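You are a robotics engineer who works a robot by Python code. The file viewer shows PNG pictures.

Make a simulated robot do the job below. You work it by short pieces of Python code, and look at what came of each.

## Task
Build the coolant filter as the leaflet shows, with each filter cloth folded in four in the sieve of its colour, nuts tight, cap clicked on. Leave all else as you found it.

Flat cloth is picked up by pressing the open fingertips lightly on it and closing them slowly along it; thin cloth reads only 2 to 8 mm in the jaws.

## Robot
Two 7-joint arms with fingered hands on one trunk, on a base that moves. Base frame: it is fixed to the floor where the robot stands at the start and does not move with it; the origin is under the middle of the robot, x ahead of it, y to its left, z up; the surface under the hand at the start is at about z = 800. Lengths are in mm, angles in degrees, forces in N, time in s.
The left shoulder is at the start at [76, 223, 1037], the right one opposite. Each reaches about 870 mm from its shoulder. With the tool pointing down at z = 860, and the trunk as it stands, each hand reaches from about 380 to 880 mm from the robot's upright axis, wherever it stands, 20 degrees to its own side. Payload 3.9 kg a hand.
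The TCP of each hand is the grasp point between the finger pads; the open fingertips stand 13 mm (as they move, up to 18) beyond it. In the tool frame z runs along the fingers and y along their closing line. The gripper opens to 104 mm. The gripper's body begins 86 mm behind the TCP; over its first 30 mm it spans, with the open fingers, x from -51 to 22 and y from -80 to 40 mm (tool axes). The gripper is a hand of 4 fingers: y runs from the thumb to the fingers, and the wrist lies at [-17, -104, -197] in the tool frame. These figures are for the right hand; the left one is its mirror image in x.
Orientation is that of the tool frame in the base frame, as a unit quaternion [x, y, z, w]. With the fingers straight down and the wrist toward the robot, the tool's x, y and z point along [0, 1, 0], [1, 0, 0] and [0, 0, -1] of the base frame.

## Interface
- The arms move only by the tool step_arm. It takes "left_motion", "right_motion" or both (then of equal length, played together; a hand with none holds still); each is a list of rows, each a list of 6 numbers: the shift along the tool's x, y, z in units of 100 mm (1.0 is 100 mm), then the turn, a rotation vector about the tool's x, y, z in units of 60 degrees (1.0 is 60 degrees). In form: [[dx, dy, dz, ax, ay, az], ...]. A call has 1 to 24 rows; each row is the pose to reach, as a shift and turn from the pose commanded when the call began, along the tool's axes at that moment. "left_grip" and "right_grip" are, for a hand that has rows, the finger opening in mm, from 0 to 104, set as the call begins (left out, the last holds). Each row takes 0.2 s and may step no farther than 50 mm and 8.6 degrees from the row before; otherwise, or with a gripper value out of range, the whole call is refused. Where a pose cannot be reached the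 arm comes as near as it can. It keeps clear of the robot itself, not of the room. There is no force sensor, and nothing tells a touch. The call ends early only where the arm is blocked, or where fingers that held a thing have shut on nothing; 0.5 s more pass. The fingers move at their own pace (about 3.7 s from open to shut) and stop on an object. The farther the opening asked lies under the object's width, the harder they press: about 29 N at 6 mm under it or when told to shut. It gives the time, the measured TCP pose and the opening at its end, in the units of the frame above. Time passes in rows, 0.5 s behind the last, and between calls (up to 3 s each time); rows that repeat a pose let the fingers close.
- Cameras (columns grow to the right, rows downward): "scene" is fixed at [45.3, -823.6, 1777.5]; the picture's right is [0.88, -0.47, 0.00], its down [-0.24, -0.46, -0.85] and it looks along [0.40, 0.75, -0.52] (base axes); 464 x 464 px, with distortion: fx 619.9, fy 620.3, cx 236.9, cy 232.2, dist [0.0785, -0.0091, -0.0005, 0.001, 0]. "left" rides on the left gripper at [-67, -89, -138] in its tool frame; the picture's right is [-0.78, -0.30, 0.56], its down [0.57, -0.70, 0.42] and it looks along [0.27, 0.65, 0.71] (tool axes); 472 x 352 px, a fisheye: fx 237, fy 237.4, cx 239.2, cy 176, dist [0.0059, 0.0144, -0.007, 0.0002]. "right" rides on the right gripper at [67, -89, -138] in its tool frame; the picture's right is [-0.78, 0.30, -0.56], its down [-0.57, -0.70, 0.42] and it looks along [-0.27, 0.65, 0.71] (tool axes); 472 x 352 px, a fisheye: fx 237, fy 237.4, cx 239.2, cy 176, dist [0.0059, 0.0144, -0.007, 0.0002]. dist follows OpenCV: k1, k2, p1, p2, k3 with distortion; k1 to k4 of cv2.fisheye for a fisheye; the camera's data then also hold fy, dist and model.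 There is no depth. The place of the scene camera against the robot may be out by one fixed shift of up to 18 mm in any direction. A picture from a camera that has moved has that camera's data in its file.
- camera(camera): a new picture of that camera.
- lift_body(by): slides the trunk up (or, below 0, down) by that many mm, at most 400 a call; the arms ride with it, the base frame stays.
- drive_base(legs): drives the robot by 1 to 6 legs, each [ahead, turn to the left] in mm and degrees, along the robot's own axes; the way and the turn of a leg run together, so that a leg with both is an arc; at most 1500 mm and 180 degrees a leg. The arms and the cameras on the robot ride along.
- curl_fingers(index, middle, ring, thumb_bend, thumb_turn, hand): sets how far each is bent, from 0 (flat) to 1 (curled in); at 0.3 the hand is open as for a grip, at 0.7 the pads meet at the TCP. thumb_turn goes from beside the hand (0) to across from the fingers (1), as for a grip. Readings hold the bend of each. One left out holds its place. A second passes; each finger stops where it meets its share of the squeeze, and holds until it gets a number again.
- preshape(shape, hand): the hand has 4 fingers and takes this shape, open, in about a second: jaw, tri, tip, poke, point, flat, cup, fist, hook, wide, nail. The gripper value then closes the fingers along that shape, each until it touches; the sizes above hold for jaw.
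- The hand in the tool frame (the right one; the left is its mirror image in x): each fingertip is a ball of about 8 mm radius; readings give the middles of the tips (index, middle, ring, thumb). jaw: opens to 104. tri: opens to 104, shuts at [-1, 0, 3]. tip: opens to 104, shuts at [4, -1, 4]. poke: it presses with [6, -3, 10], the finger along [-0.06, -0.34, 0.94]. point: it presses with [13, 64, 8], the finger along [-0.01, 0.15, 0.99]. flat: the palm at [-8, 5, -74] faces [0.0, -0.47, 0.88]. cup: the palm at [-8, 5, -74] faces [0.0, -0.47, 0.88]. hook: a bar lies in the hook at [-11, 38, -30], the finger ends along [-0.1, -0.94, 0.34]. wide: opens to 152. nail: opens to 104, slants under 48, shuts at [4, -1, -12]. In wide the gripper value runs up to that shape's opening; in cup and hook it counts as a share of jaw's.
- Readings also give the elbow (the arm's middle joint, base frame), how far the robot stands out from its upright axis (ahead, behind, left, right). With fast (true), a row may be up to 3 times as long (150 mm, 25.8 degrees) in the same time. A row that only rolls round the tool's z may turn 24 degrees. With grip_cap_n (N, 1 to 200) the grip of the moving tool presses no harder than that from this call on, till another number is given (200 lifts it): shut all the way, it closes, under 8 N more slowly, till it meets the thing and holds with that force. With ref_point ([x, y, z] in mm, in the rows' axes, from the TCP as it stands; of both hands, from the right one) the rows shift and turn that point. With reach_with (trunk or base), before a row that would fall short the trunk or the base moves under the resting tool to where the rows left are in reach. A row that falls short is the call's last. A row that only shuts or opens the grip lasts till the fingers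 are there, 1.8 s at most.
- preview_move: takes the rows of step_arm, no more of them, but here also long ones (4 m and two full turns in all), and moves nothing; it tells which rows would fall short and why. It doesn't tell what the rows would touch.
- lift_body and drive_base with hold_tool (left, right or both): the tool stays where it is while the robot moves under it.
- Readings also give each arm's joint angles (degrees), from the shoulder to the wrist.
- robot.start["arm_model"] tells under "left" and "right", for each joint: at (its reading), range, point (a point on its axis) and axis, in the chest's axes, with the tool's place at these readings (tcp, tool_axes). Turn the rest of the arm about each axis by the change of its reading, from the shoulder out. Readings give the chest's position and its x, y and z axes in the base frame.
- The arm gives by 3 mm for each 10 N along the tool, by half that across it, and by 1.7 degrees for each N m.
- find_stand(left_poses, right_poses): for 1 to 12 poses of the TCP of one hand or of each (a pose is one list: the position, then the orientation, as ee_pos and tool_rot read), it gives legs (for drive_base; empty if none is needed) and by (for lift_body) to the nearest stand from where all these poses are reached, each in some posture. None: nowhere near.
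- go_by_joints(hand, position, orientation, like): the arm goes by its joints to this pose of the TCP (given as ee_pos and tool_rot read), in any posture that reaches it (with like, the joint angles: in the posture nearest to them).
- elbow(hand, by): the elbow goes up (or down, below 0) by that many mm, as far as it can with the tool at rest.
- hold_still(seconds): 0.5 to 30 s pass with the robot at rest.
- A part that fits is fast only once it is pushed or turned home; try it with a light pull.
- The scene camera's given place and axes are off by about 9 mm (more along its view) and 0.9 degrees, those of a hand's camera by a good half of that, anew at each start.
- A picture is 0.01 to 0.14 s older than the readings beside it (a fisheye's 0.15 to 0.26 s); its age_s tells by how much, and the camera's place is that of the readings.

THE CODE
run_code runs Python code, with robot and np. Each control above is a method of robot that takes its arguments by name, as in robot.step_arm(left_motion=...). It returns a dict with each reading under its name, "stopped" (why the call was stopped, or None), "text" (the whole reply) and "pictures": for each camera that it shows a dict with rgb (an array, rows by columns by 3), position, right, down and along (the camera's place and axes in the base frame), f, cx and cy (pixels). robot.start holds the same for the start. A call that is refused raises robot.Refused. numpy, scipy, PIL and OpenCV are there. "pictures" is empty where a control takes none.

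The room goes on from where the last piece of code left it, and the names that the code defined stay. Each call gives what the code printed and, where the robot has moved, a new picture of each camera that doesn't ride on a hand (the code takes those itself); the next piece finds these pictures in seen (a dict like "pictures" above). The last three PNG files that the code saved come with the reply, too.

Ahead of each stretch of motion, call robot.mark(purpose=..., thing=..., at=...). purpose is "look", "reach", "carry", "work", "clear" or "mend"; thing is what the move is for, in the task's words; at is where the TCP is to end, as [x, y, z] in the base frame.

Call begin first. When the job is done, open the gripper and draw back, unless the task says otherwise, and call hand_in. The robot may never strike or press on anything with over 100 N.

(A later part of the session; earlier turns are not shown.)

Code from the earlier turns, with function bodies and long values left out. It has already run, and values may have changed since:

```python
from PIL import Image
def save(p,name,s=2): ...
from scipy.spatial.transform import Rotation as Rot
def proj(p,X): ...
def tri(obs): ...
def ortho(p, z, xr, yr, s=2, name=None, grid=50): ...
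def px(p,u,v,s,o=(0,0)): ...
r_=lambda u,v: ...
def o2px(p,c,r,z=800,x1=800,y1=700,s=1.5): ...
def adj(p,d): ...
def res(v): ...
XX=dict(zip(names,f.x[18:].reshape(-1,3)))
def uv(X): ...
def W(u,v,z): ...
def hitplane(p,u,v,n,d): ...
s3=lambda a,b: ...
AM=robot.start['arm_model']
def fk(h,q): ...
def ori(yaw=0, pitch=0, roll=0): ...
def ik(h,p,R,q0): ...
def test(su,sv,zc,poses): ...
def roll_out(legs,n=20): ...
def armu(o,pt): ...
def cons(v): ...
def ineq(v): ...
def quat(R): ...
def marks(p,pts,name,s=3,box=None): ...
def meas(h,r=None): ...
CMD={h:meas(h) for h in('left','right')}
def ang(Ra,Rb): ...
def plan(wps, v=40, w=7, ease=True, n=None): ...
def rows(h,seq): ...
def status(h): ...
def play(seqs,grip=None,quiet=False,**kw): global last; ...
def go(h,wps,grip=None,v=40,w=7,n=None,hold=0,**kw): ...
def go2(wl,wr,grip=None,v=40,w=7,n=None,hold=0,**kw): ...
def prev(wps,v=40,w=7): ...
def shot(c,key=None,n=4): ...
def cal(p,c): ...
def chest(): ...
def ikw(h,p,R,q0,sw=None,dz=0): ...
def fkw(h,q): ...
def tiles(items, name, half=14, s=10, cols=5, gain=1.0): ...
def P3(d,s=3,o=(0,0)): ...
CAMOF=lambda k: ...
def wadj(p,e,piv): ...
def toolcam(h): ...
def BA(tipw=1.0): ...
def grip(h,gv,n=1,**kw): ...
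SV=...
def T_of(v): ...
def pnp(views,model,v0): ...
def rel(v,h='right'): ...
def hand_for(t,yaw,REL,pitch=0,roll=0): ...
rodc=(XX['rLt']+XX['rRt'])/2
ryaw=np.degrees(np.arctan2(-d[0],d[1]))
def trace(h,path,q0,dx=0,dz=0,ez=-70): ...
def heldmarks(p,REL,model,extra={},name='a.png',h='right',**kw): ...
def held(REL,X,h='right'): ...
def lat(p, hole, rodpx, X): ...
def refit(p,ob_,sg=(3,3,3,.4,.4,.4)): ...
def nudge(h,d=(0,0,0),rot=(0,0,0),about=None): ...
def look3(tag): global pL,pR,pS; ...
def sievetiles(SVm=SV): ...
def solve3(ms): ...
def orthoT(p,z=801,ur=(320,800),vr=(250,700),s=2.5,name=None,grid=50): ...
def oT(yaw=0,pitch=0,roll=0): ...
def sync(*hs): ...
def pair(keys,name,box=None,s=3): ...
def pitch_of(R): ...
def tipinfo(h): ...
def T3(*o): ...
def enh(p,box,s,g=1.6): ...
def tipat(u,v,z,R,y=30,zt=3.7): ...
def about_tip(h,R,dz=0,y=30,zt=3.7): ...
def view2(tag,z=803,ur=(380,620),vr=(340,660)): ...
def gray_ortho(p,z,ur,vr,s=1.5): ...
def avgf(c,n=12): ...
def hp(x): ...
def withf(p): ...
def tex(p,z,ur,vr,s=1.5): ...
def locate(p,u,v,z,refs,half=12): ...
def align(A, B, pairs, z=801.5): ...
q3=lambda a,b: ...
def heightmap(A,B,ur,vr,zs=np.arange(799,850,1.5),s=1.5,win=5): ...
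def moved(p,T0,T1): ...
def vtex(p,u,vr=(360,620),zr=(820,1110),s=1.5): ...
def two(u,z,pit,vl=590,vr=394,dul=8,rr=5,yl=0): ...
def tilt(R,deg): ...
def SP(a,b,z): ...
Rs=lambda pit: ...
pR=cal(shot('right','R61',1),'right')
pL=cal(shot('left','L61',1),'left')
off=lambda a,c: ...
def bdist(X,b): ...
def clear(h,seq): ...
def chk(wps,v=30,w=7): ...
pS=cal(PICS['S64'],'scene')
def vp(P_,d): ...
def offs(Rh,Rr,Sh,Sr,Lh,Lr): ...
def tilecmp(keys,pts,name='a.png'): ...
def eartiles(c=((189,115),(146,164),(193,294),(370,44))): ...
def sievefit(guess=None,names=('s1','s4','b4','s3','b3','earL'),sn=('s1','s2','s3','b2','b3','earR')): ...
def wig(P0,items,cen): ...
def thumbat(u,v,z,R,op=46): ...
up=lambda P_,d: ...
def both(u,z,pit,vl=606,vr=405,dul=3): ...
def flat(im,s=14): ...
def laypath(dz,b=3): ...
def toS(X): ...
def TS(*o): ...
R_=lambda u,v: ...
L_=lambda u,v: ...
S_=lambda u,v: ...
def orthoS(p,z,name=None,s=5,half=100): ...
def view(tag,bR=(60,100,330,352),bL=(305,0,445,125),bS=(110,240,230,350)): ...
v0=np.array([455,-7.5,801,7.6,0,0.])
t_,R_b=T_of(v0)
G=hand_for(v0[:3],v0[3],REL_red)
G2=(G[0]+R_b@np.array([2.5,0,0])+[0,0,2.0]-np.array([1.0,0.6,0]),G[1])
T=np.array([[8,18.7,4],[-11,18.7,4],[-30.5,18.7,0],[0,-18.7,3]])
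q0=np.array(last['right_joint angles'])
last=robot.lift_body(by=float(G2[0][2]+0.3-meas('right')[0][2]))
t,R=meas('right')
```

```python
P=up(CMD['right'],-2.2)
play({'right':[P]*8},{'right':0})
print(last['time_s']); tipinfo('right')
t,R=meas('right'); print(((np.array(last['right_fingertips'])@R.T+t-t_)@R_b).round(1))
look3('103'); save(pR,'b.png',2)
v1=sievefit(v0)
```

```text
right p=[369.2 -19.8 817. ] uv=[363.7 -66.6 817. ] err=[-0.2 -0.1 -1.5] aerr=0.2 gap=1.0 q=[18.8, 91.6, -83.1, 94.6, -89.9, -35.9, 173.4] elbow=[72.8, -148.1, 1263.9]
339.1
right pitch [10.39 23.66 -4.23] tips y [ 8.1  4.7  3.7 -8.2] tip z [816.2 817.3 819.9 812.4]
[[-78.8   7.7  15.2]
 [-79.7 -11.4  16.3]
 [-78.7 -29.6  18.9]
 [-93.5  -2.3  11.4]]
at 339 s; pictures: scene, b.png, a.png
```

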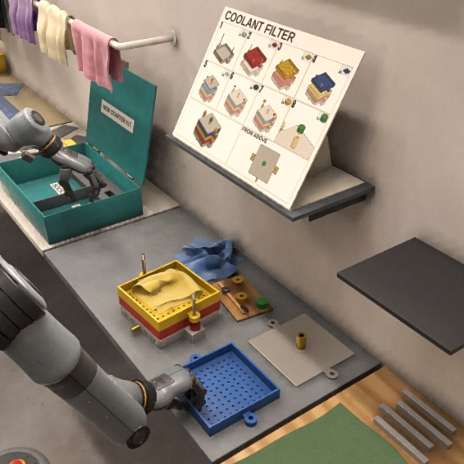

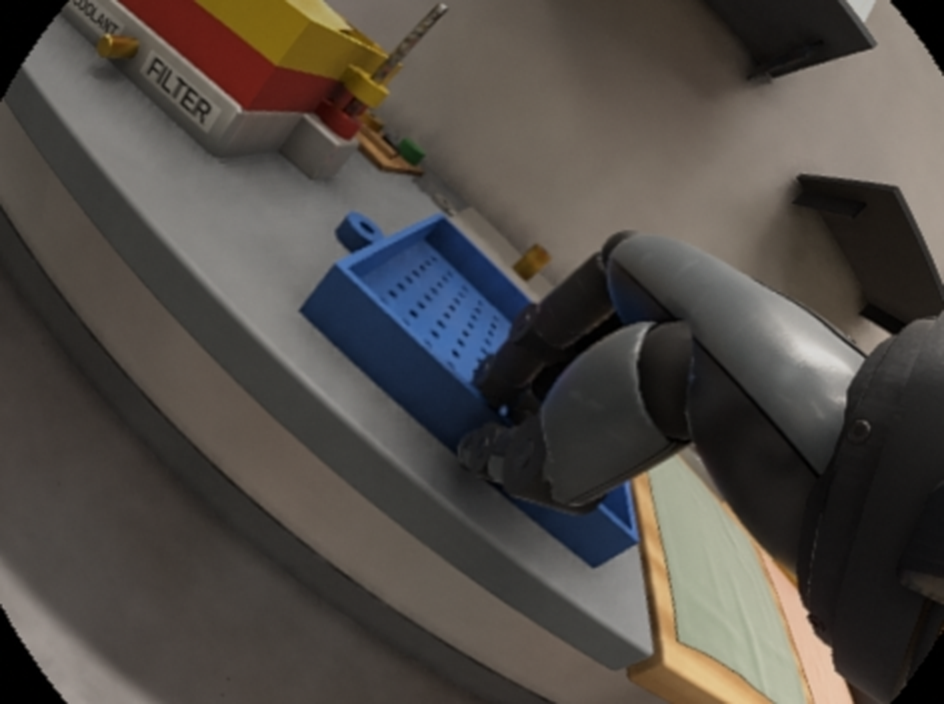

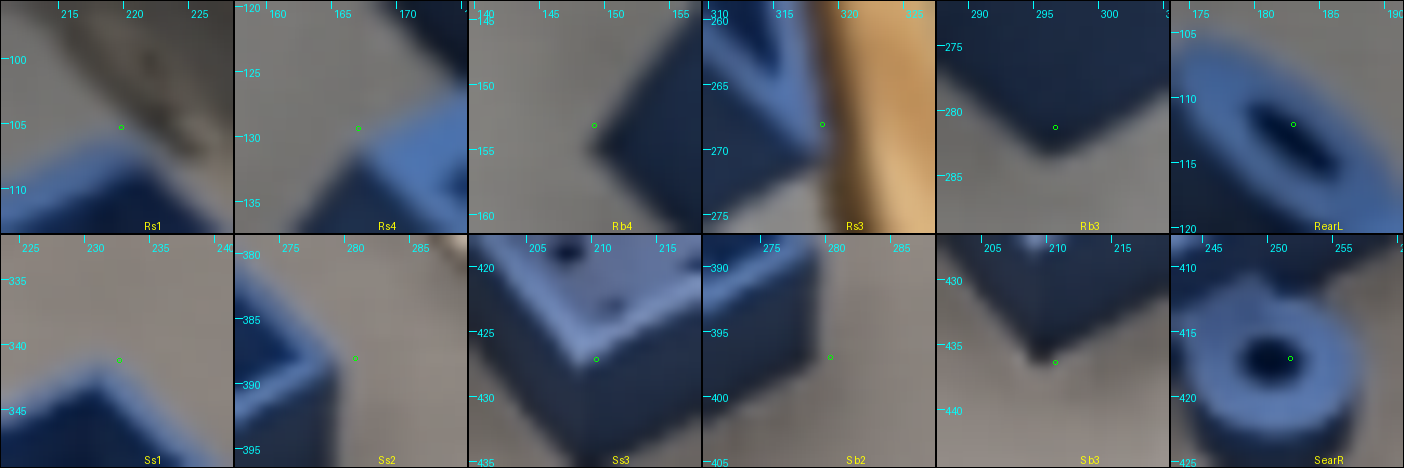

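```python
REL=rel(v0+np.array([-1.5,0,-0.7,0,0,0]))
robot.mark(purpose='carry',thing='blue sieve',at=[369,-20,967])
last=robot.lift_body(by=150); print(last['stopped']); sync('right','left')
print(status('right')); print(status('left')); tipinfo('right')
look3('104'); save(pR,'b.png',2)
v1=sievefit()
```

```text
None
right p=[369.7 -20.  966.9] uv=[364.2 -66.8 966.9] err=[0. 0. 0.] aerr=0.0 gap=0.3 q=[18.5, 91.5, -82.8, 94.7, -89.5, -35.8, 172.8] elbow=[73.0, -148.0, 1413.8]
left p=[ 355.3  614.6 1127.1] uv=[ 430.5  564.5 1127.1] err=[0. 0. 0.] aerr=0.0 gap=30.9 q=[-62.6, 133.1, 27.4, 126.4, 16.4, -15.4, 92.4] elbow=[45.0, 816.1, 1553.0]
right pitch [10.5  23.52 -4.49] tips y [ 8.1  4.8  3.7 -8.2] tip z [966.  965.6 969.9 962.1]
at 342 s; pictures: scene, b.png, a.png
```

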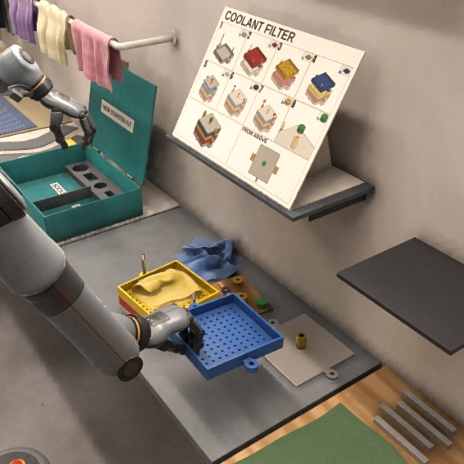

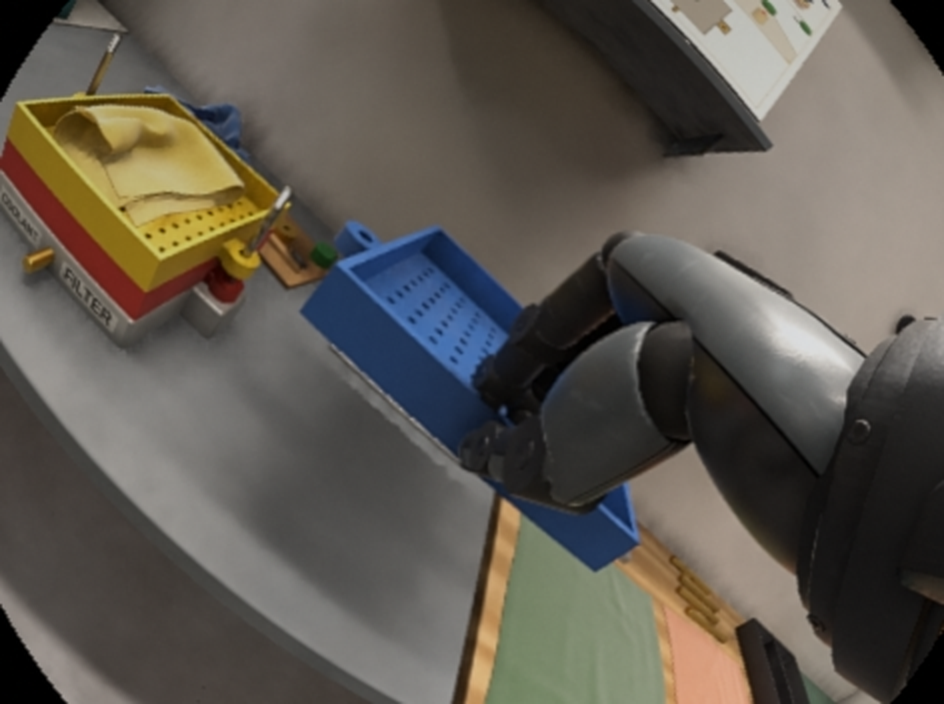

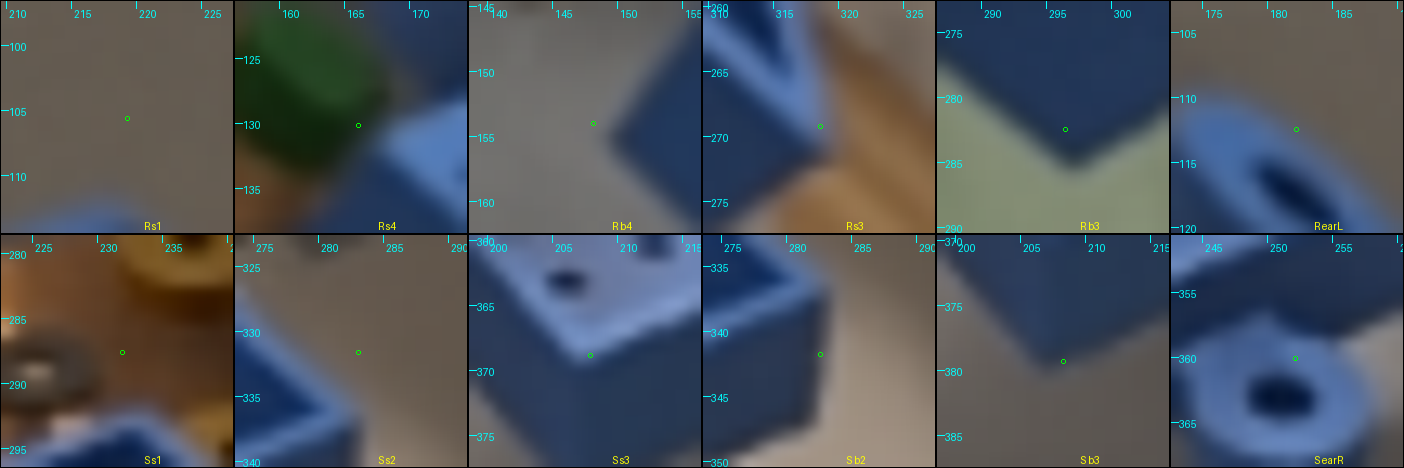

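```python
obR={'s1':(218.5,111.8),'s4':(166.3,131.2),'b4':(149.2,155.2),'s3':(319.3,271.7),'b3':(297.1,286.0),'earL':(182.4,117.6)}
obS={'s1':(233.2,291.8),'s2':(283.6,336.4),'s3':(207.2,369.3),'b2':(282.5,346.9),'b3':(207.1,380.2),'earR':(251.0,363.0)}
v2,e=pnp([(pR,obR),(pS,obS)],SV,v1); print(v2.round(2),e)
v2r,e=pnp([(pR,obR)],SV,v1); print(v2r.round(2),e)
sievefit(v2)
REL=rel(v2)
H=hand_for([rodc[0],rodc[1],942],ryaw,REL); print(H[0],uv(H[0]),pitch_of(H[1]))
mid=hand_for([452,100,958],10,REL)
Lo=(W(440,560,990),ori(-15))
wl=[((CMD['left'][0]+Lo[0])/2,Lo[1]),(Lo[0]+[0,0,10],Lo[1]),Lo]
wr=[mid,up(H,10),H]
chk({'left':wl,'right':wr})
```

```text
[452.72 -10.91 946.18   6.14   2.4   -0.63] 0.303850886071353
[452.83 -11.05 946.23   5.94   2.29  -0.72] 0.27363520250586265
[366.34614271 244.29275411 959.19486029] [394.4 195.8 959.2] [17.01 26.   -4.35]
left close: {}
right close: {}
11 rows; left hand would fall short: row 4, 5, 6, 7, 8, 9, 10, 11 (row 4: joint 1, 2 at its end (1 is at the shoulder); short by 14.0 mm and 1.0 degrees; another posture of the arm reaches the last pose; with reach_with the robot looks for a place from which the rows are in reach)
left fingertips at the last pose, as now bent (base frame): [[384.0, 596.0, 987.0], [389.0, 616.0, 987.0], [394.0, 635.0, 989.0], [341.0, 617.0, 988.0]]
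right fingertips at the last pose, as now bent (base frame): [[373.0, 254.0, 960.0], [377.0, 237.0, 960.0], [381.0, 218.0, 964.0], [361.0, 242.0, 955.0]]
at 342 s; pictures: scene, a.png
```

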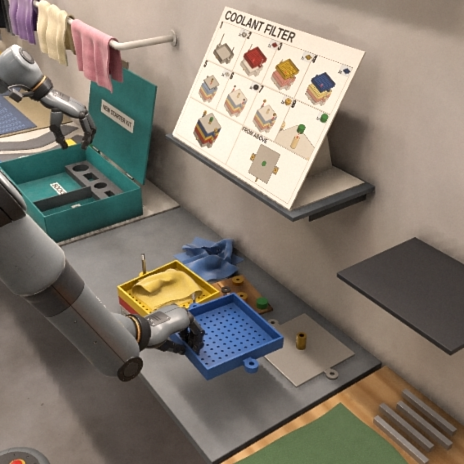

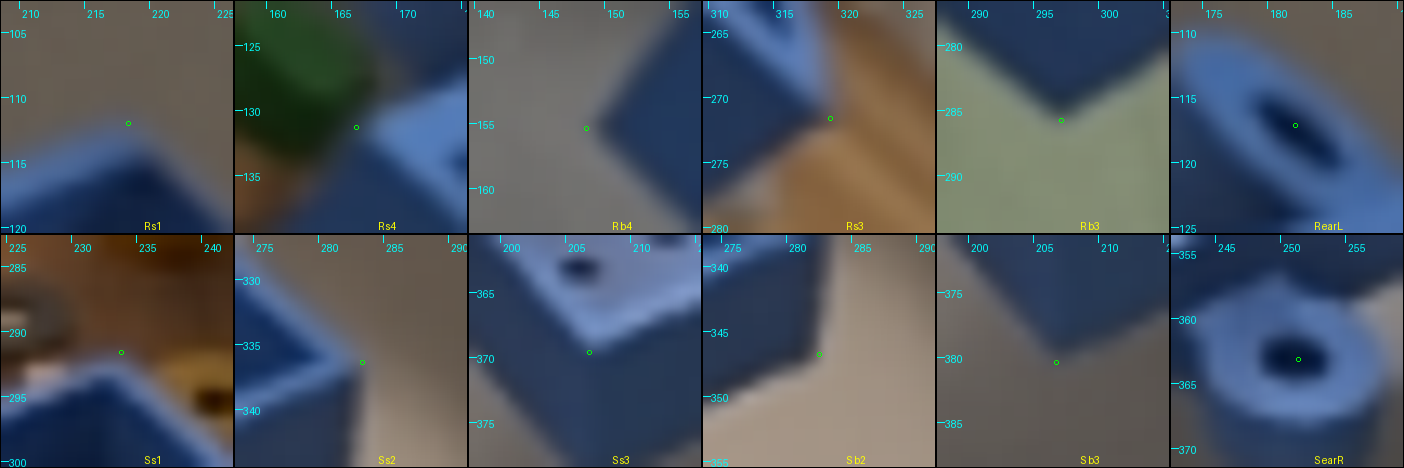

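```python
print(AM['left']['range'])
q=np.array(last['left_joint angles']); p,R=meas('left'); Rb=chest()[1]
print(fk('left',q)[2].round(0) if hasattr(fk('left',q)[2],'round') else fk('left',q)[2])
for ez in range(1553,1150,-40):
    for it_ in range(3):
        q,e,el=ikw('left',p,R,q,ez)
    print(ez,round(e,1),q.round(0),el.round(0))
```

```text
[[-66.0, 170.0], [-23.0, 147.0], [-147.0, 147.0], [2.0, 144.0], [-164.0, 164.0], [-115.0, 115.0], [-172.0, 172.0]]
[array([ 69.8, 153.4,   0.1]), array([ 51.56742151, 219.67947622,  10.65339348]), array([ 85.20943594, 288.98441907,  50.43692978]), array([186.8721195 , 450.45396117, 124.33480355]), array([252.91318012, 416.29881723,  39.2294309 ]), array([ 387.12897667,  279.0587774 , -104.50136407]), array([ 416.79513157,  264.62224846, -148.43228582])]
1553 0.0 [-63. 133.  27. 126.  17. -15.  92.] [  47.  815. 1553.]
1513 0.2 [-63. 133.  28. 126.  17. -16.  91.] [  46.  816. 1552.]
1473 0.3 [-63. 133.  28. 127.  17. -16.  91.] [  46.  816. 1552.]
1433 0.5 [-63. 133.  28. 127.  17. -16.  91.] [  45.  816. 1552.]
1393 0.7 [-63. 133.  28. 127.  17. -16.  91.] [  45.  816. 1552.]
1353 0.8 [-63. 133.  28. 127.  17. -16.  91.] [  45.  817. 1552.]
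1313 1.0 [-63. 133.  28. 127.  18. -16.  91.] [  44.  817. 1552.]
1273 1.2 [-63. 133.  28. 127.  18. -16.  91.] [  44.  817. 1552.]
1233 1.4 [-63. 132.  28. 127.  18. -16.  91.] [  44.  817. 1551.]
1193 1.5 [-63. 132.  28. 127.  18. -16.  90.] [  44.  817. 1551.]
1153 1.7 [-63. 132.  28. 127.  18. -16.  90.] [  43.  817. 1551.]
at 342 s; pictures: none, as the robot has not moved
```

```python
def swing(h,q,step,N,p=None,R=None):
    c,Rb=chest()
    if p is None: p,R=meas(h)
    pl=Rb.T@(p-c); Rl=Rb.T@R
    def e(q):
        a,b,_=fk(h,q); return np.r_[a-pl,Rot.from_matrix(b@Rl.T).as_rotvec()*300]
    out=[]; d=None; q=np.array(q,float)
    for k in range(N):
        J=np.array([(e(q+np.eye(7)[i]*1e-3)-e(q))/1e-3 for i in range(7)]).T
        n=np.linalg.svd(J)[2][-1]
        if d is None: n=n*np.sign(n[0])*np.sign(step)
        else: n=n*np.sign(n@d)
        d=n; q=q+abs(step)*n
        for _ in range(3): q=q-np.linalg.pinv(J)@e(q)
        out.append((q.copy(),Rb@fk(h,q)[2][3]+c))
    return out
q=np.array(last['left_joint angles'])
for qq,el in swing('left',q,5,70)[::4]: print(qq.round(0),el.round(0))
```

```text
[-61. 134.  26. 126.  14. -14.  96.] [  49.  812. 1557.]
[-57. 137.  20. 124.   2. -11. 110.] [  57.  802. 1569.]
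[-54. 140.  17. 122. -10.  -9. 124.] [  64.  793. 1577.]
[-52. 142.  15. 120. -23.  -7. 139.] [  70.  786. 1584.]
[-51. 144.  15. 117. -36.  -5. 154.] [  74.  779. 1588.]
[-51. 145.  16. 116. -49.  -3. 169.] [  78.  774. 1592.]
[-50. 146.  17. 114. -62.  -1. 183.] [  81.  770. 1594.]
[-50. 146.  20. 113. -75.   1. 197.] [  81.  770. 1594.]
[-55. 141.  27. 112. -88.   7. 207.] [  71.  787. 1580.]
[-65. 134.  40. 112. -93.  14. 206.] [  55.  811. 1554.]
[-77. 130.  54. 111. -97.  19. 204.] [  43.  825. 1532.]
[-90. 128.  68. 111. -99.  23. 202.] [  34.  834. 1514.]
[-104.  127.   82.  111. -102.   26.  200.] [  26.  840. 1499.]
[-117.  126.   97.  111. -104.   29.  199.] [  19.  844. 1484.]
[-131.  127.  111.  111. -106.   31.  197.] [  11.  847. 1468.]
[-144.  129.  125.  111. -108.   35.  195.] [   3.  849. 1450.]
[-157.  132.  139.  112. -111.   39.  192.] [  -7.  849. 1427.]
[-168.  138.  152.  113. -114.   44.  189.] [ -20.  844. 1395.]
at 342 s; pictures: none, as the robot has not moved
```

```python
for qq,el in swing('left',q,-5,70)[::6]: print(qq.round(0),el.round(0))
print()
sols=[]
for q0 in([40,60,-70,110,20,-55,70],[10,60,-50,110,20,-30,90],[0,90,-60,110,20,-30,90],[-20,100,-20,120,0,-30,100]):
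    for ez in(1250,1350):
        qq,e,el=ikw('left',Lo[0],Lo[1],np.array(q0,float),ez); print(round(e,1),qq.round(0),el.round(0)); sols.append(qq)
print()
for qq,el in swing('left',sols[0],5,60,*Lo)[::6]: print(qq.round(0),el.round(0))
print()
for qq,el in swing('left',sols[0],-5,60,*Lo)[::6]: print(qq.round(0),el.round(0))
```

```text
[-64. 132.  29. 127.  19. -16.  89.] [  44.  818. 1549.]
[-79. 128.  46. 128.  30. -21.  74.] [  30.  832. 1525.]
[-98. 125.  66. 128.  35. -26.  64.] [  19.  841. 1503.]
[-118.  125.   86.  128.   37.  -30.   57.] [   9.  847. 1483.]
[-138.  126.  107.  129.   38.  -34.   51.] [  -2.  850. 1461.]
[-158.  130.  127.  130.   39.  -39.   43.] [ -15.  850. 1430.]
[-174.  139.  146.  131.   40.  -47.   33.] [ -35.  841. 1380.]
[-184.  156.  160.  131.   39.  -59.   19.] [ -58.  806. 1305.]
[-188.  177.  168.  131.   34.  -72.    5.] [ -68.  736. 1234.]
[-187.  197.  174.  129.   25.  -83.  -10.] [ -59.  646. 1189.]
[-184.  218.  181.  127.   14.  -91.  -26.] [ -32.  551. 1178.]
[-177.  236.  192.  125.    2.  -94.  -42.] [   5.  470. 1198.]

0.0 [  2.  55. -39. 117.  22. -47.  34.] [ -40.  806. 1250.]
0.0 [ 29.  74. -74. 117.  12. -34.  67.] [  29.  849. 1350.]
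0.0 [  2.  55. -39. 117.  22. -47.  34.] [ -40.  806. 1250.]
0.0 [ 29.  74. -74. 117.  12. -34.  67.] [  29.  848. 1350.]
0.0 [  2.  55. -39. 117.  22. -47.  34.] [ -40.  806. 1250.]
0.0 [ 29.  74. -74. 117.  12. -34.  67.] [  29.  848. 1350.]
0.0 [  2.  55. -39. 117.  22. -47.  34.] [ -40.  806. 1250.]
0.0 [ 29.  74. -74. 117.  12. -34.  67.] [  29.  848. 1350.]

[  3.  58. -41. 117.  22. -45.  37.] [ -34.  813. 1260.]
[ 16.  69. -58. 117.  18. -38.  54.] [   1.  840. 1312.]
[ 31.  75. -76. 117.  12. -33.  69.] [  33.  849. 1355.]
[ 46.  77. -95. 115.   4. -29.  84.] [  62.  848. 1389.]
[  61.   76. -113.  114.   -5.  -26.  100.] [  91.  840. 1419.]
[  75.   73. -129.  111.  -16.  -25.  118.] [ 120.  826. 1448.]
[  87.   67. -143.  109.  -27.  -24.  138.] [ 152.  802. 1476.]
[  97.   57. -155.  106.  -37.  -26.  160.] [ 186.  765. 1502.]
[ 104.   44. -166.  105.  -44.  -31.  181.] [ 222.  707. 1523.]
[ 109.   27. -177.  104.  -45.  -38.  201.] [ 249.  626. 1529.]

[  0.  53. -37. 117.  22. -48.  31.] [ -45.  799. 1240.]
[ -7.  36. -24. 116.  21. -57.  13.] [ -71.  735. 1186.]
[-10.  16. -14. 115.  17. -65.  -5.] [ -78.  649. 1149.]
[ -9.  -4.  -3. 114.  10. -71. -22.] [ -62.  556. 1139.]
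[ -5. -22.   9. 113.   1. -74. -39.] [ -27.  474. 1158.]
[  6. -37.  25. 112.  -7. -75. -54.] [  17.  416. 1194.]
[ 21. -46.  46. 112. -12. -75. -65.] [  54.  386. 1232.]
[ 39. -50.  67. 112. -16. -73. -74.] [  84.  372. 1263.]
[ 58. -51.  89. 111. -19. -72. -81.] [ 110.  366. 1293.]
[ 76. -47. 111. 110. -22. -70. -89.] [ 139.  366. 1326.]
at 342 s; pictures: none, as the robot has not moved
```

```python
c,Rb=chest(); qa=np.array(last['left_joint angles']); qb=sols[0]
for f in np.linspace(0,1,9):
    a,b,pts=fk('left',qa+(qb-qa)*f); print(uv(Rb@a+c),'wrist',uv(Rb@pts[5]+c),'elbow',uv(Rb@pts[3]+c))
```

```text
[ 430.4  564.9 1127. ] wrist [ 345.6  627.1 1323.8] elbow [ 149.5  803.  1552.8]
[ 457.2  650.2 1146.7] wrist [ 345.1  683.4 1336.8] elbow [ 105.9  827.9 1546.1]
[ 463.   720.1 1153.8] wrist [ 336.3  729.1 1337.2] elbow [  66.4  847.8 1524.4]
[ 456.3  767.2 1143.2] wrist [ 325.1  760.2 1323.5] elbow [  34.9  861.6 1489.5]
[ 446.   785.8 1115.9] wrist [ 317.1  773.1 1297.6] elbow [  14.7  868.  1444.5]
[ 438.7  772.5 1078. ] wrist [ 316.1  765.1 1264.3] elbow [   7.7  866.1 1393.6]
[ 437.2  727.6 1038.5] wrist [ 323.1  735.2 1230.2] elbow [  14.3  855.1 1341.3]
[ 439.4  654.4 1006.9] wrist [ 336.   684.2 1202.3] elbow [  33.6  834.7 1292.1]
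[440. 560. 990.] wrist [ 349.8  615.1 1186.5] elbow [  63.1  804.9 1250.1]
at 342 s; pictures: none, as the robot has not moved
```

```python
robot.mark(purpose='look',thing='rods',at=Lo[0].round().tolist())
try:
    last=robot.go_by_joints(hand='left',position=Lo[0].tolist(),orientation=Rot.from_matrix(Lo[1]).as_quat().tolist(),like=sols[0].round(1).tolist())
    print(last['stopped'],last['time_s']); sync('left','right')
except robot.Refused as e: print('refused',e)
print(status('left')); print(status('right')); print(last['chest position'])
chk({'right':wr})
```

```text
None 344.7
left p=[365.3 611.  989.9] uv=[440.  559.6 989.9] err=[0. 0. 0.] aerr=0.0 gap=30.9 q=[1.5, 54.9, -38.5, 117.0, 22.2, -47.1, 32.9] elbow=[-40.9, 805.0, 1248.1]
right p=[369.4 -19.9 967.4] uv=[363.9 -66.7 967.4] err=[0. 0. 0.] aerr=0.0 gap=0.3 q=[18.5, 91.6, -82.8, 94.8, -89.5, -35.8, 172.8] elbow=[71.9, -147.9, 1415.1]
[-93.6, 348.3, 1428.5]
right close: {}
11 rows; every row is in reach
right fingertips at the last pose, as now bent (base frame): [[373.0, 254.0, 959.0], [377.0, 236.0, 959.0], [382.0, 218.0, 964.0], [361.0, 242.0, 955.0]]
at 345 s; pictures: scene
```

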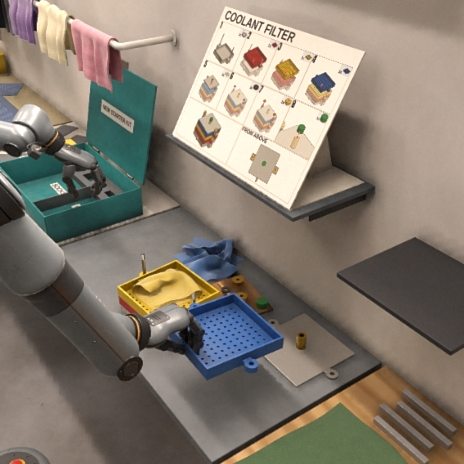

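```python
robot.mark(purpose='carry',thing='blue sieve',at=H[0].round().tolist())
go('right',wr,v=30,w=4)
look3('105'); save(pL,'b.png',2)
v1=sievefit()
```

```text
right p=[367.5 244.3 959.5] uv=[395.6 195.6 959.5] err=[1.2 0.  0.3] aerr=0.4 gap=0.0 q=[20.5, 63.4, -83.4, 106.4, -55.3, -46.7, 118.1] elbow=[111.9, -96.2, 1288.0]
at 347 s; pictures: scene, b.png, a.png
```

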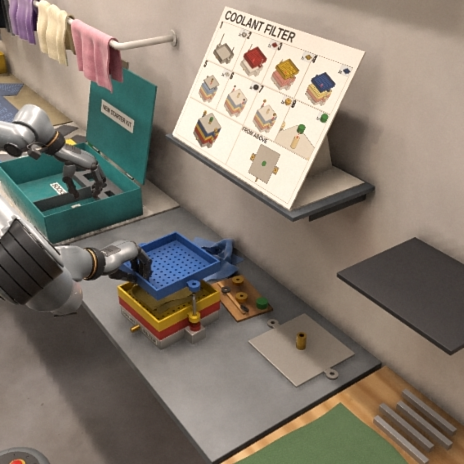

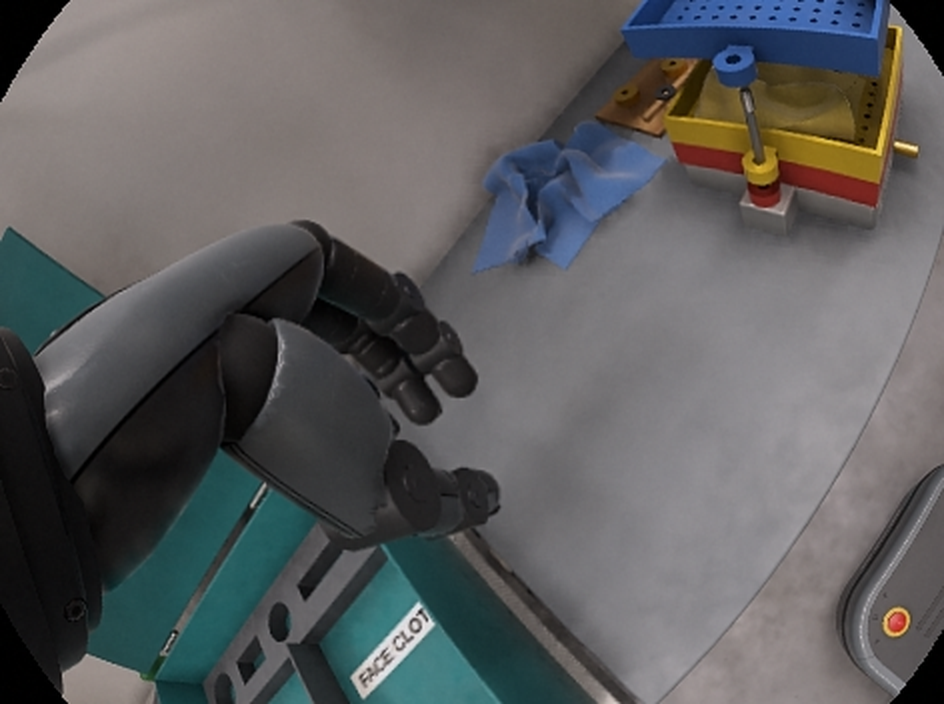

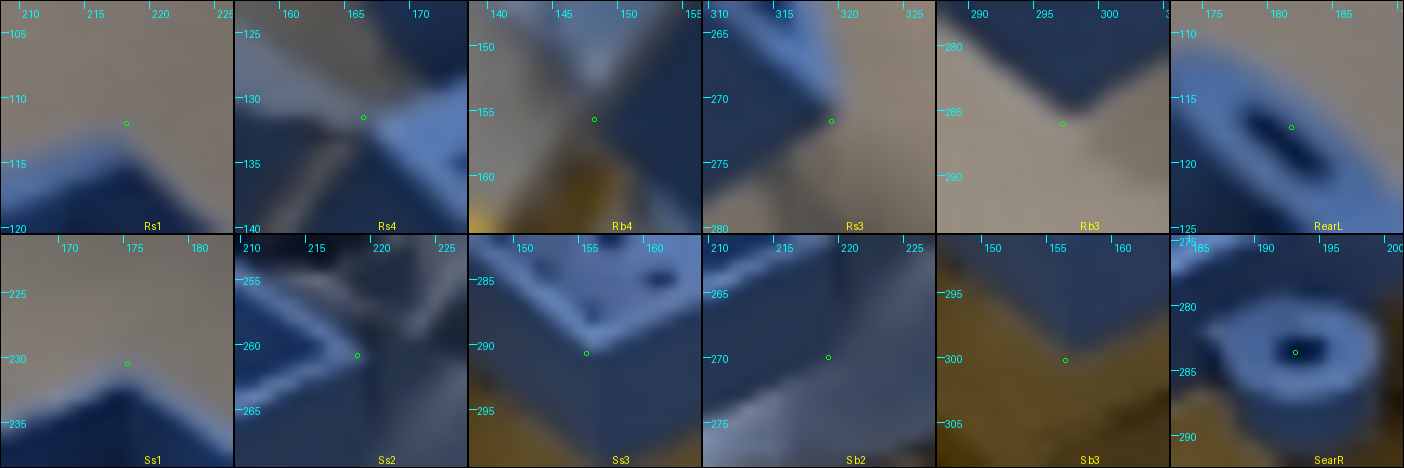

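```python
print(XX)
tiles([('R earL',pR,(176,122)),('R rod',pR,(150,158)),('S',pS,(193,294)),('L',pL,(370,42))],'a.png',half=18,s=11,cols=4,gain=1.2)
Image.fromarray(enh(pR,(100,90,220,220),8)).save('b.png')
for n in('rLt','rLb'): print(n,proj(pR,XX[n]),proj(pL,XX[n]))
for n in('rRt','rRb'): print(n,proj(pS,XX[n]))
```

```text
{'b1': array([550.80773026, 364.71123297, 801.22400929]), 'b2': array([718.90502337, 392.07449338, 801.2063715 ]), 'b3': array([573.59839553, 513.79678103, 801.11308844]), 'cap': array([658.45695131, 189.15864875, 821.08519438]), 'eL': array([652.3837395 , 124.20799571, 804.09330692]), 'eR': array([679.64354933, -76.62255192, 804.02447265]), 'leaf': array([ 535.77628126,  396.0231143 , 1206.94964679]), 'lid1': array([736.78839748, 119.24195051, 803.94587942]), 'lid2': array([760.53956077, -47.98614735, 803.96088258]), 'lid3': array([594.06525547, -71.16243552, 803.90741782]), 'lid4': array([570.4811897 ,  95.9158744 , 803.81867909]), 'n1': array([647.1529245 , 292.93022223, 822.37863869]), 'n2': array([624.20892214, 229.36079846, 822.34671095]), 'noz': array([665.60571294,  23.51834443, 838.95489721]), 'rLb': array([426.19308803, 362.23425548, 829.20814199]), 'rLt': array([426.18188713, 362.18545894, 928.8727316 ]), 'rRb': array([470.91563471, 163.99619588, 829.4484934 ]), 'rRt': array([470.84353765, 164.1812897 , 928.78757595]), 'red': array([545.30321434, 447.01513858, 801.28751825]), 's1': array([526.46197868,  89.50786663, 876.84736445]), 'shelf': array([ 528.17165833,  414.90140452, 1200.2012861 ]), 't1': array([511.51653881, 361.30187315, 826.90481828]), 't2': array([546.60590532, 201.39957829, 826.95184362]), 't3': array([385.09853683, 163.9571417 , 826.91049577]), 't4': array([349.00540152, 326.09082183, 826.90900202]), 'w1': array([603.66391365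, 274.77141133, 816.77580484]), 'bNL': array([579.86041796, 324.94273418, 804.24453712]), 'bNR': array([581.59222138, 168.06218952, 804.13600103]), 'earL': array([440.31071001,  94.62912204, 863.84116205]), 'earR': array([ 467.41070383, -106.12636884,  863.84116205]), 'redFL': array([517.49470489, 691.54300985, 801.30366398]), 'redNL': array([268.48127701, 665.33962122, 801.25451184]), 'redNR': array([297.30403459, 418.62873915, 801.21063513]), 's2': array([550.54430019, -78.41627043, 876.89086653]), 's3': array([ 381.18689127, -102.81426037,  876.97658425]), 's4': array([358.96430875,  66.08914702, 877.12036268]), 'yFR': array([698.5925614 , 572.99661265, 801.25732485]), 'yNL': array([533.01953615, 699.75087154, 801.26374869])}
rLt [[167.07086755 133.83269091]] [[372.1801162  48.2261392]]
rLb [[125.69605906 190.00158102]] [[382.76687882 100.29120682]]
rRt [[193.26843363 293.05559991]]
rRb [[195.00250541 327.97621088]]
at 347 s; pictures: a.png, b.png
```

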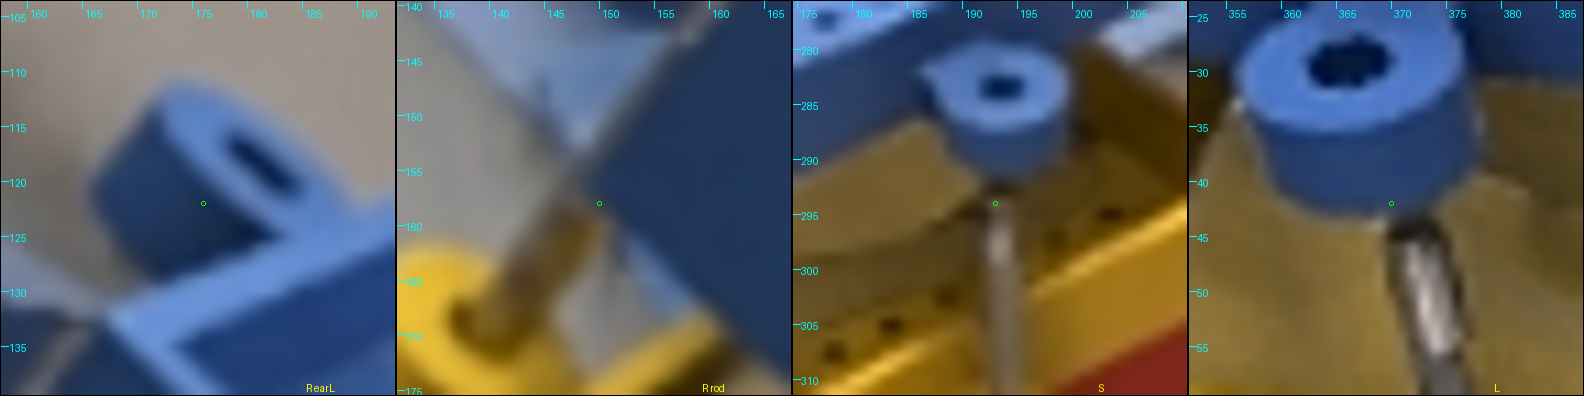

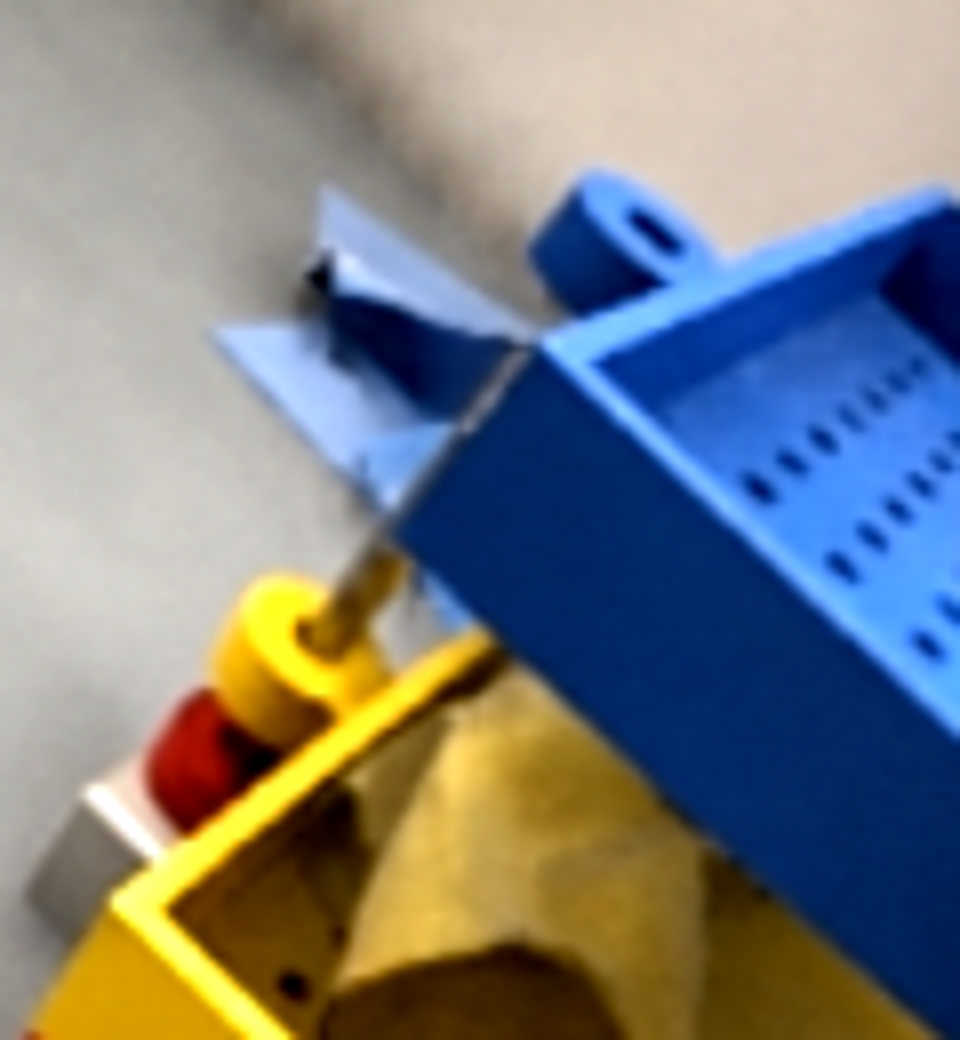

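```python
s=offs((181.3,118.8),[(146.0,162.2),(142.5,166.8)],(193.5,283.5),[(193.5,297.3),(194.1,310)],(366.1,29.1),[(372.2,45.3),(374.7,57.1)])
print(held(REL,SV['earL']),held(REL,SV['earR']))
```

```text
(array([-1.33, -1.46]), array([-0.416,  0.909])) (array([-1.43, -1.46]), array([-0.923,  0.384])) (array([2.11, 1.66]), array([0.778, 0.629]))
held part off by dx,dy,yaw [ 1.99 -0.46 -0.4 ]
[428.166717   361.68368855 954.16791845] [471.44012453 163.55498323 954.68592164]
at 347 s; pictures: none, as the robot has not moved
```

```python
cen=np.r_[rodc,940]
H2=wig(CMD['right'],[(-s[0],-s[1],-9,-s[2])],cen)[0]
go('right',H2,v=4,w=2)
look3('106')
tiles([('R earL',pR,(176,122)),('R rod',pR,(150,155)),('S',pS,(193,297)),('L',pL,(371,46))],'a.png',half=18,s=11,cols=4,gain=1.2)
print(held(REL,SV['earL']),held(REL,SV['earR']))
```

```text
Traceback (most recent call last):
  File "code181", line 2, in <module>
    H2=wig(CMD['right'],[(-s[0],-s[1],-9,-s[2])],cen)[0]
       ~~~^^^^^^^^^^^^^^^^^^^^^^^^^^^^^^^^^^^^^^^^^^^
  File "code130", line 6, in wig
    Q=Rot.from_euler('z',yw,degrees=True).as_matrix(); out.append((cen+Q@(P0[0]-cen)+[dx,dy,dz],Q@P0[1]))
                                                                          ~~~~~^~~~
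ValueError: operands could not be broadcast together with shapes (3,) (4,)
at 347 s; pictures: none, as the robot has not moved
```

```python
print(rodc)
cen=np.r_[np.array(rodc)[:2],940]
H2=wig(CMD['right'],[(-s[0],-s[1],-9,-s[2])],cen)[0]
go('right',H2,v=4,w=2)
look3('106')
tiles([('R earL',pR,(176,122)),('R rod',pR,(150,155)),('S',pS,(193,297)),('L',pL,(371,46))],'a.png',half=18,s=11,cols=4,gain=1.2)
print(held(REL,SV['earL']),held(REL,SV['earR']))
```

```text
[448.51271239 263.18337432 928.83015378]
right p=[365.8 243.7 950.6] uv=[393.8 195.2 950.6] err=[ 1.3 -0.5  0.4] aerr=0.4 gap=0.0 q=[20.1, 62.6, -83.5, 104.5, -57.5, -45.9, 119.9] elbow=[110.1, -94.0, 1284.1]
[425.6614169  361.51521511 945.70124106] [470.30079504 163.68911772 945.66794923]
at 348 s; pictures: scene, a.png
```

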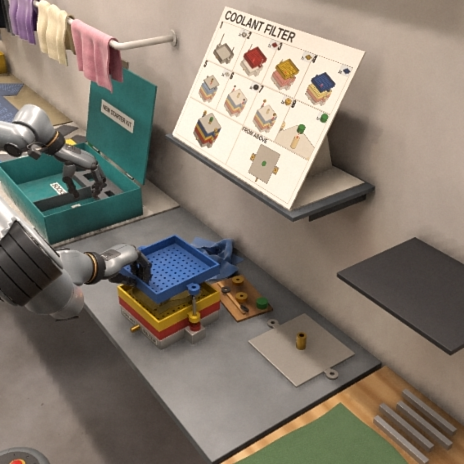

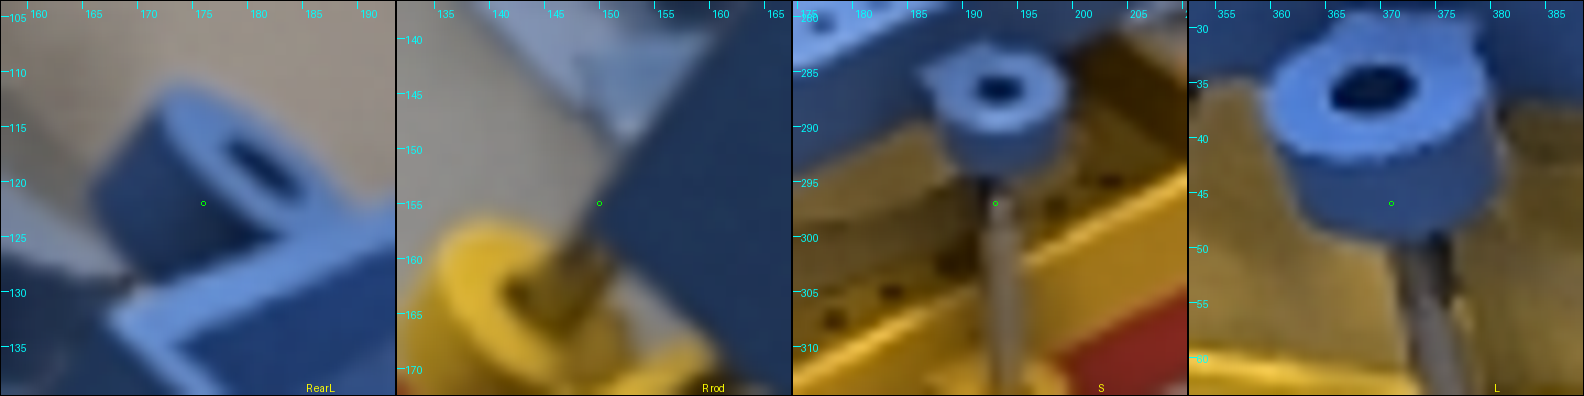

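```python
s=offs((181.4,119.1),[(146.4,164.2),(148.6,160.6)],(193.3,286.6),[(193.5,298.5),(194.1,310.3)],(369.3,35.5),[(374.0,51.1),(375.7,61.6)])
Image.fromarray(enh(pR,(125,105,200,180),12)).save('b.png')
```

```text
(array([ 0.17, -0.29]), array([-0.423,  0.906])) (array([-0.81, -0.74]), array([-0.923,  0.384])) (array([ 0.9 , -0.07]), array([0.782, 0.624]))
held part off by dx,dy,yaw [0.68 0.19 0.15]
at 348 s; pictures: b.png
```

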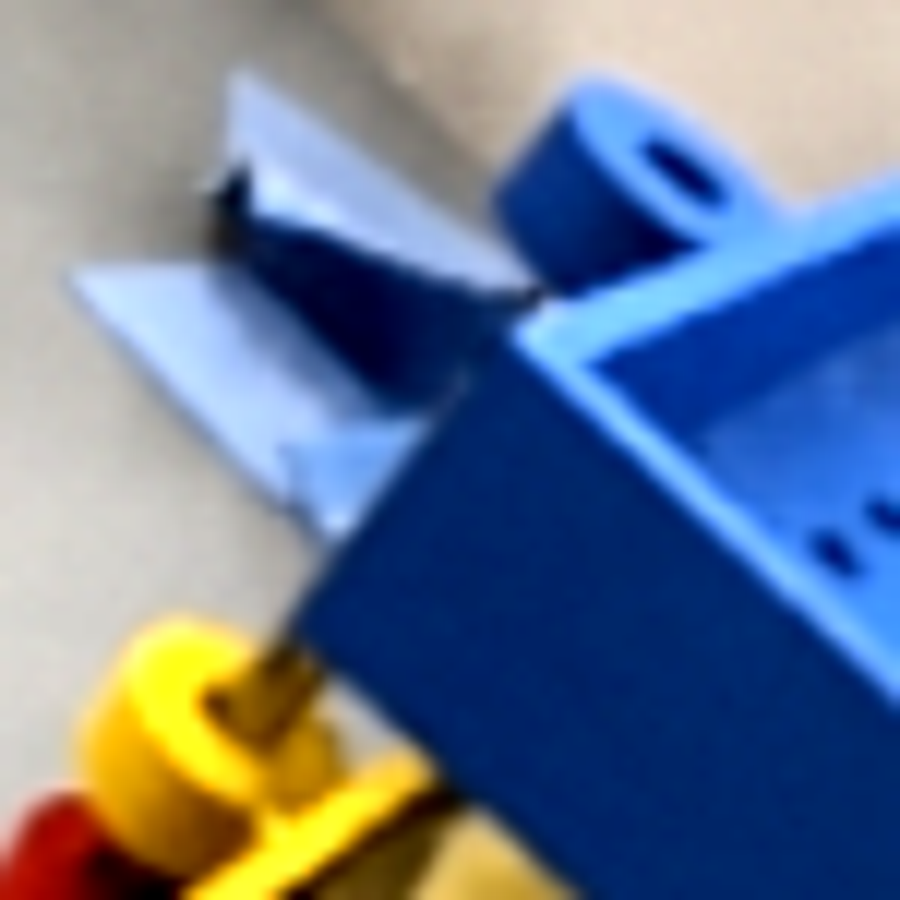

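```python
cx_,cy_,cw=-0.6,-0.2,-0.1
items=[(cx_,cy_,-2,cw),(cx_,cy_,-4,cw)]
for k in range(7):
    a=k*np.pi/2.5; items.append((cx_+0.8*np.cos(a),cy_+0.8*np.sin(a),-4.8-0.5*k,cw))
items+=[(cx_,cy_,-8.5,cw),(cx_,cy_,-10,cw)]
play({'right':wig(CMD['right'],items,cen)})
look3('107')
tiles([('R earL',pR,(176,122)),('R rod',pR,(150,155)),('S',pS,(193,297)),('L',pL,(371,46))],'b.png',half=18,s=11,cols=4,gain=1.2)
v1=sievefit()
```

```text
right p=[365.3 244.5 940.1] uv=[393.4 196.1 940.1] err=[ 1.4  0.4 -0.1] aerr=0.3 gap=0.0 q=[19.6, 61.2, -83.5, 102.2, -58.8, -45.6, 121.1] elbow=[110.0, -90.1, 1278.0]
at 351 s; pictures: scene, b.png, a.png
```

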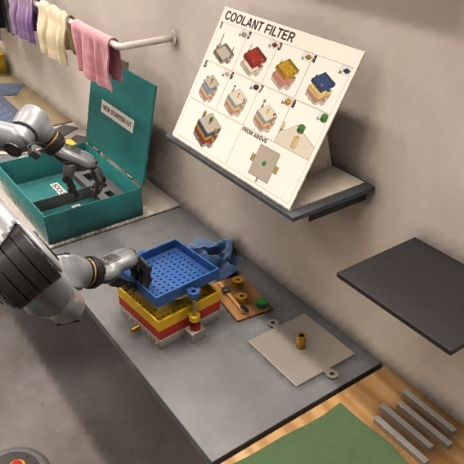

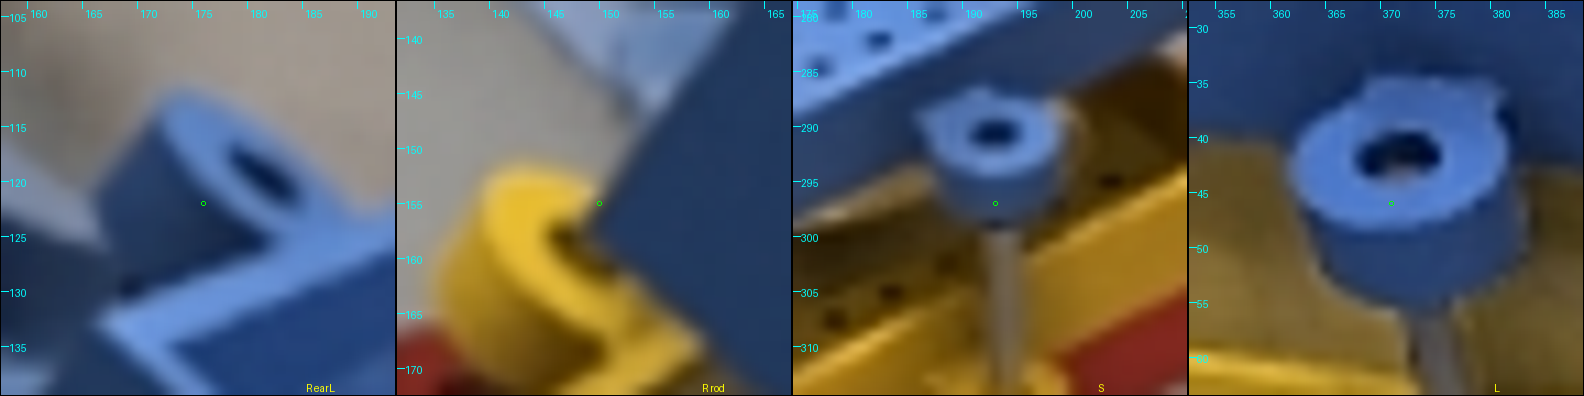

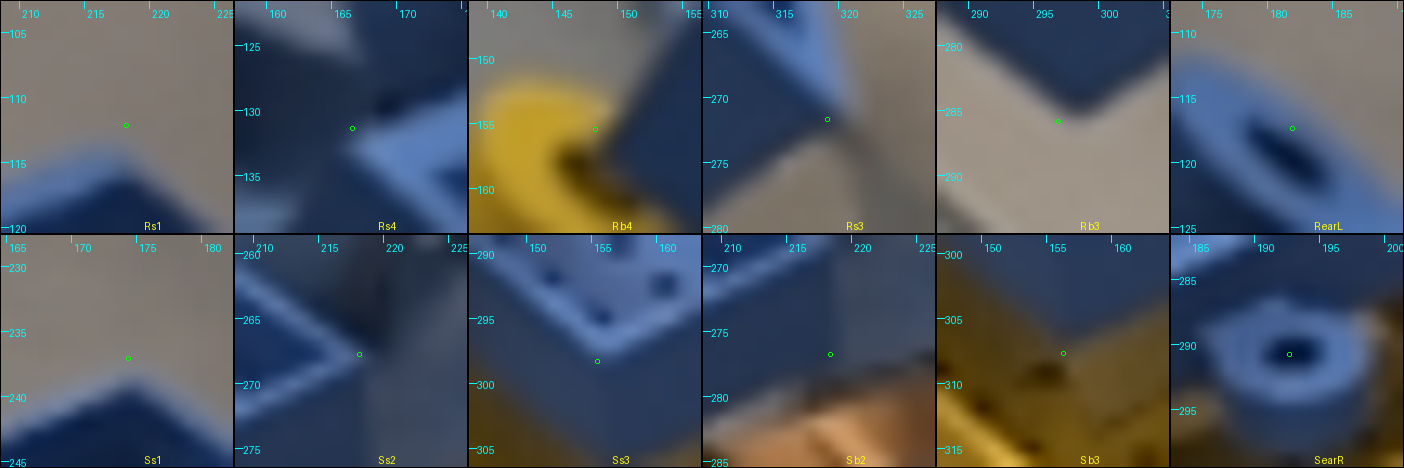

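```python
P0=CMD['right']
dz=[-4,-10,-17,-24,-31,-36,-39.5,-42]
robot.mark(purpose='carry',thing='blue sieve',at=up(P0,-42)[0].round().tolist())
play({'right':[up(P0,d) for d in dz]})
print(held(REL,(0,0,0)))
look3('108')
v1=sievefit()
Image.fromarray(enh(pS,(110,235,230,350),8)).save('b.png')
Image.fromarray(enh(pL,(315,0,465,125),7)).save('c.png')
```

```text
right p=[365.1 244.2 899.4] uv=[393.2 195.8 899.4] err=[1.2 0.1 1.2] aerr=0.4 gap=0.0 q=[19.6, 56.0, -85.0, 92.8, -63.9, -44.9, 127.4] elbow=[113.0, -74.1, 1257.0]
[447.33166342 263.16557487 882.60344006]
at 353 s; pictures: scene, a.png, b.png, c.png
```

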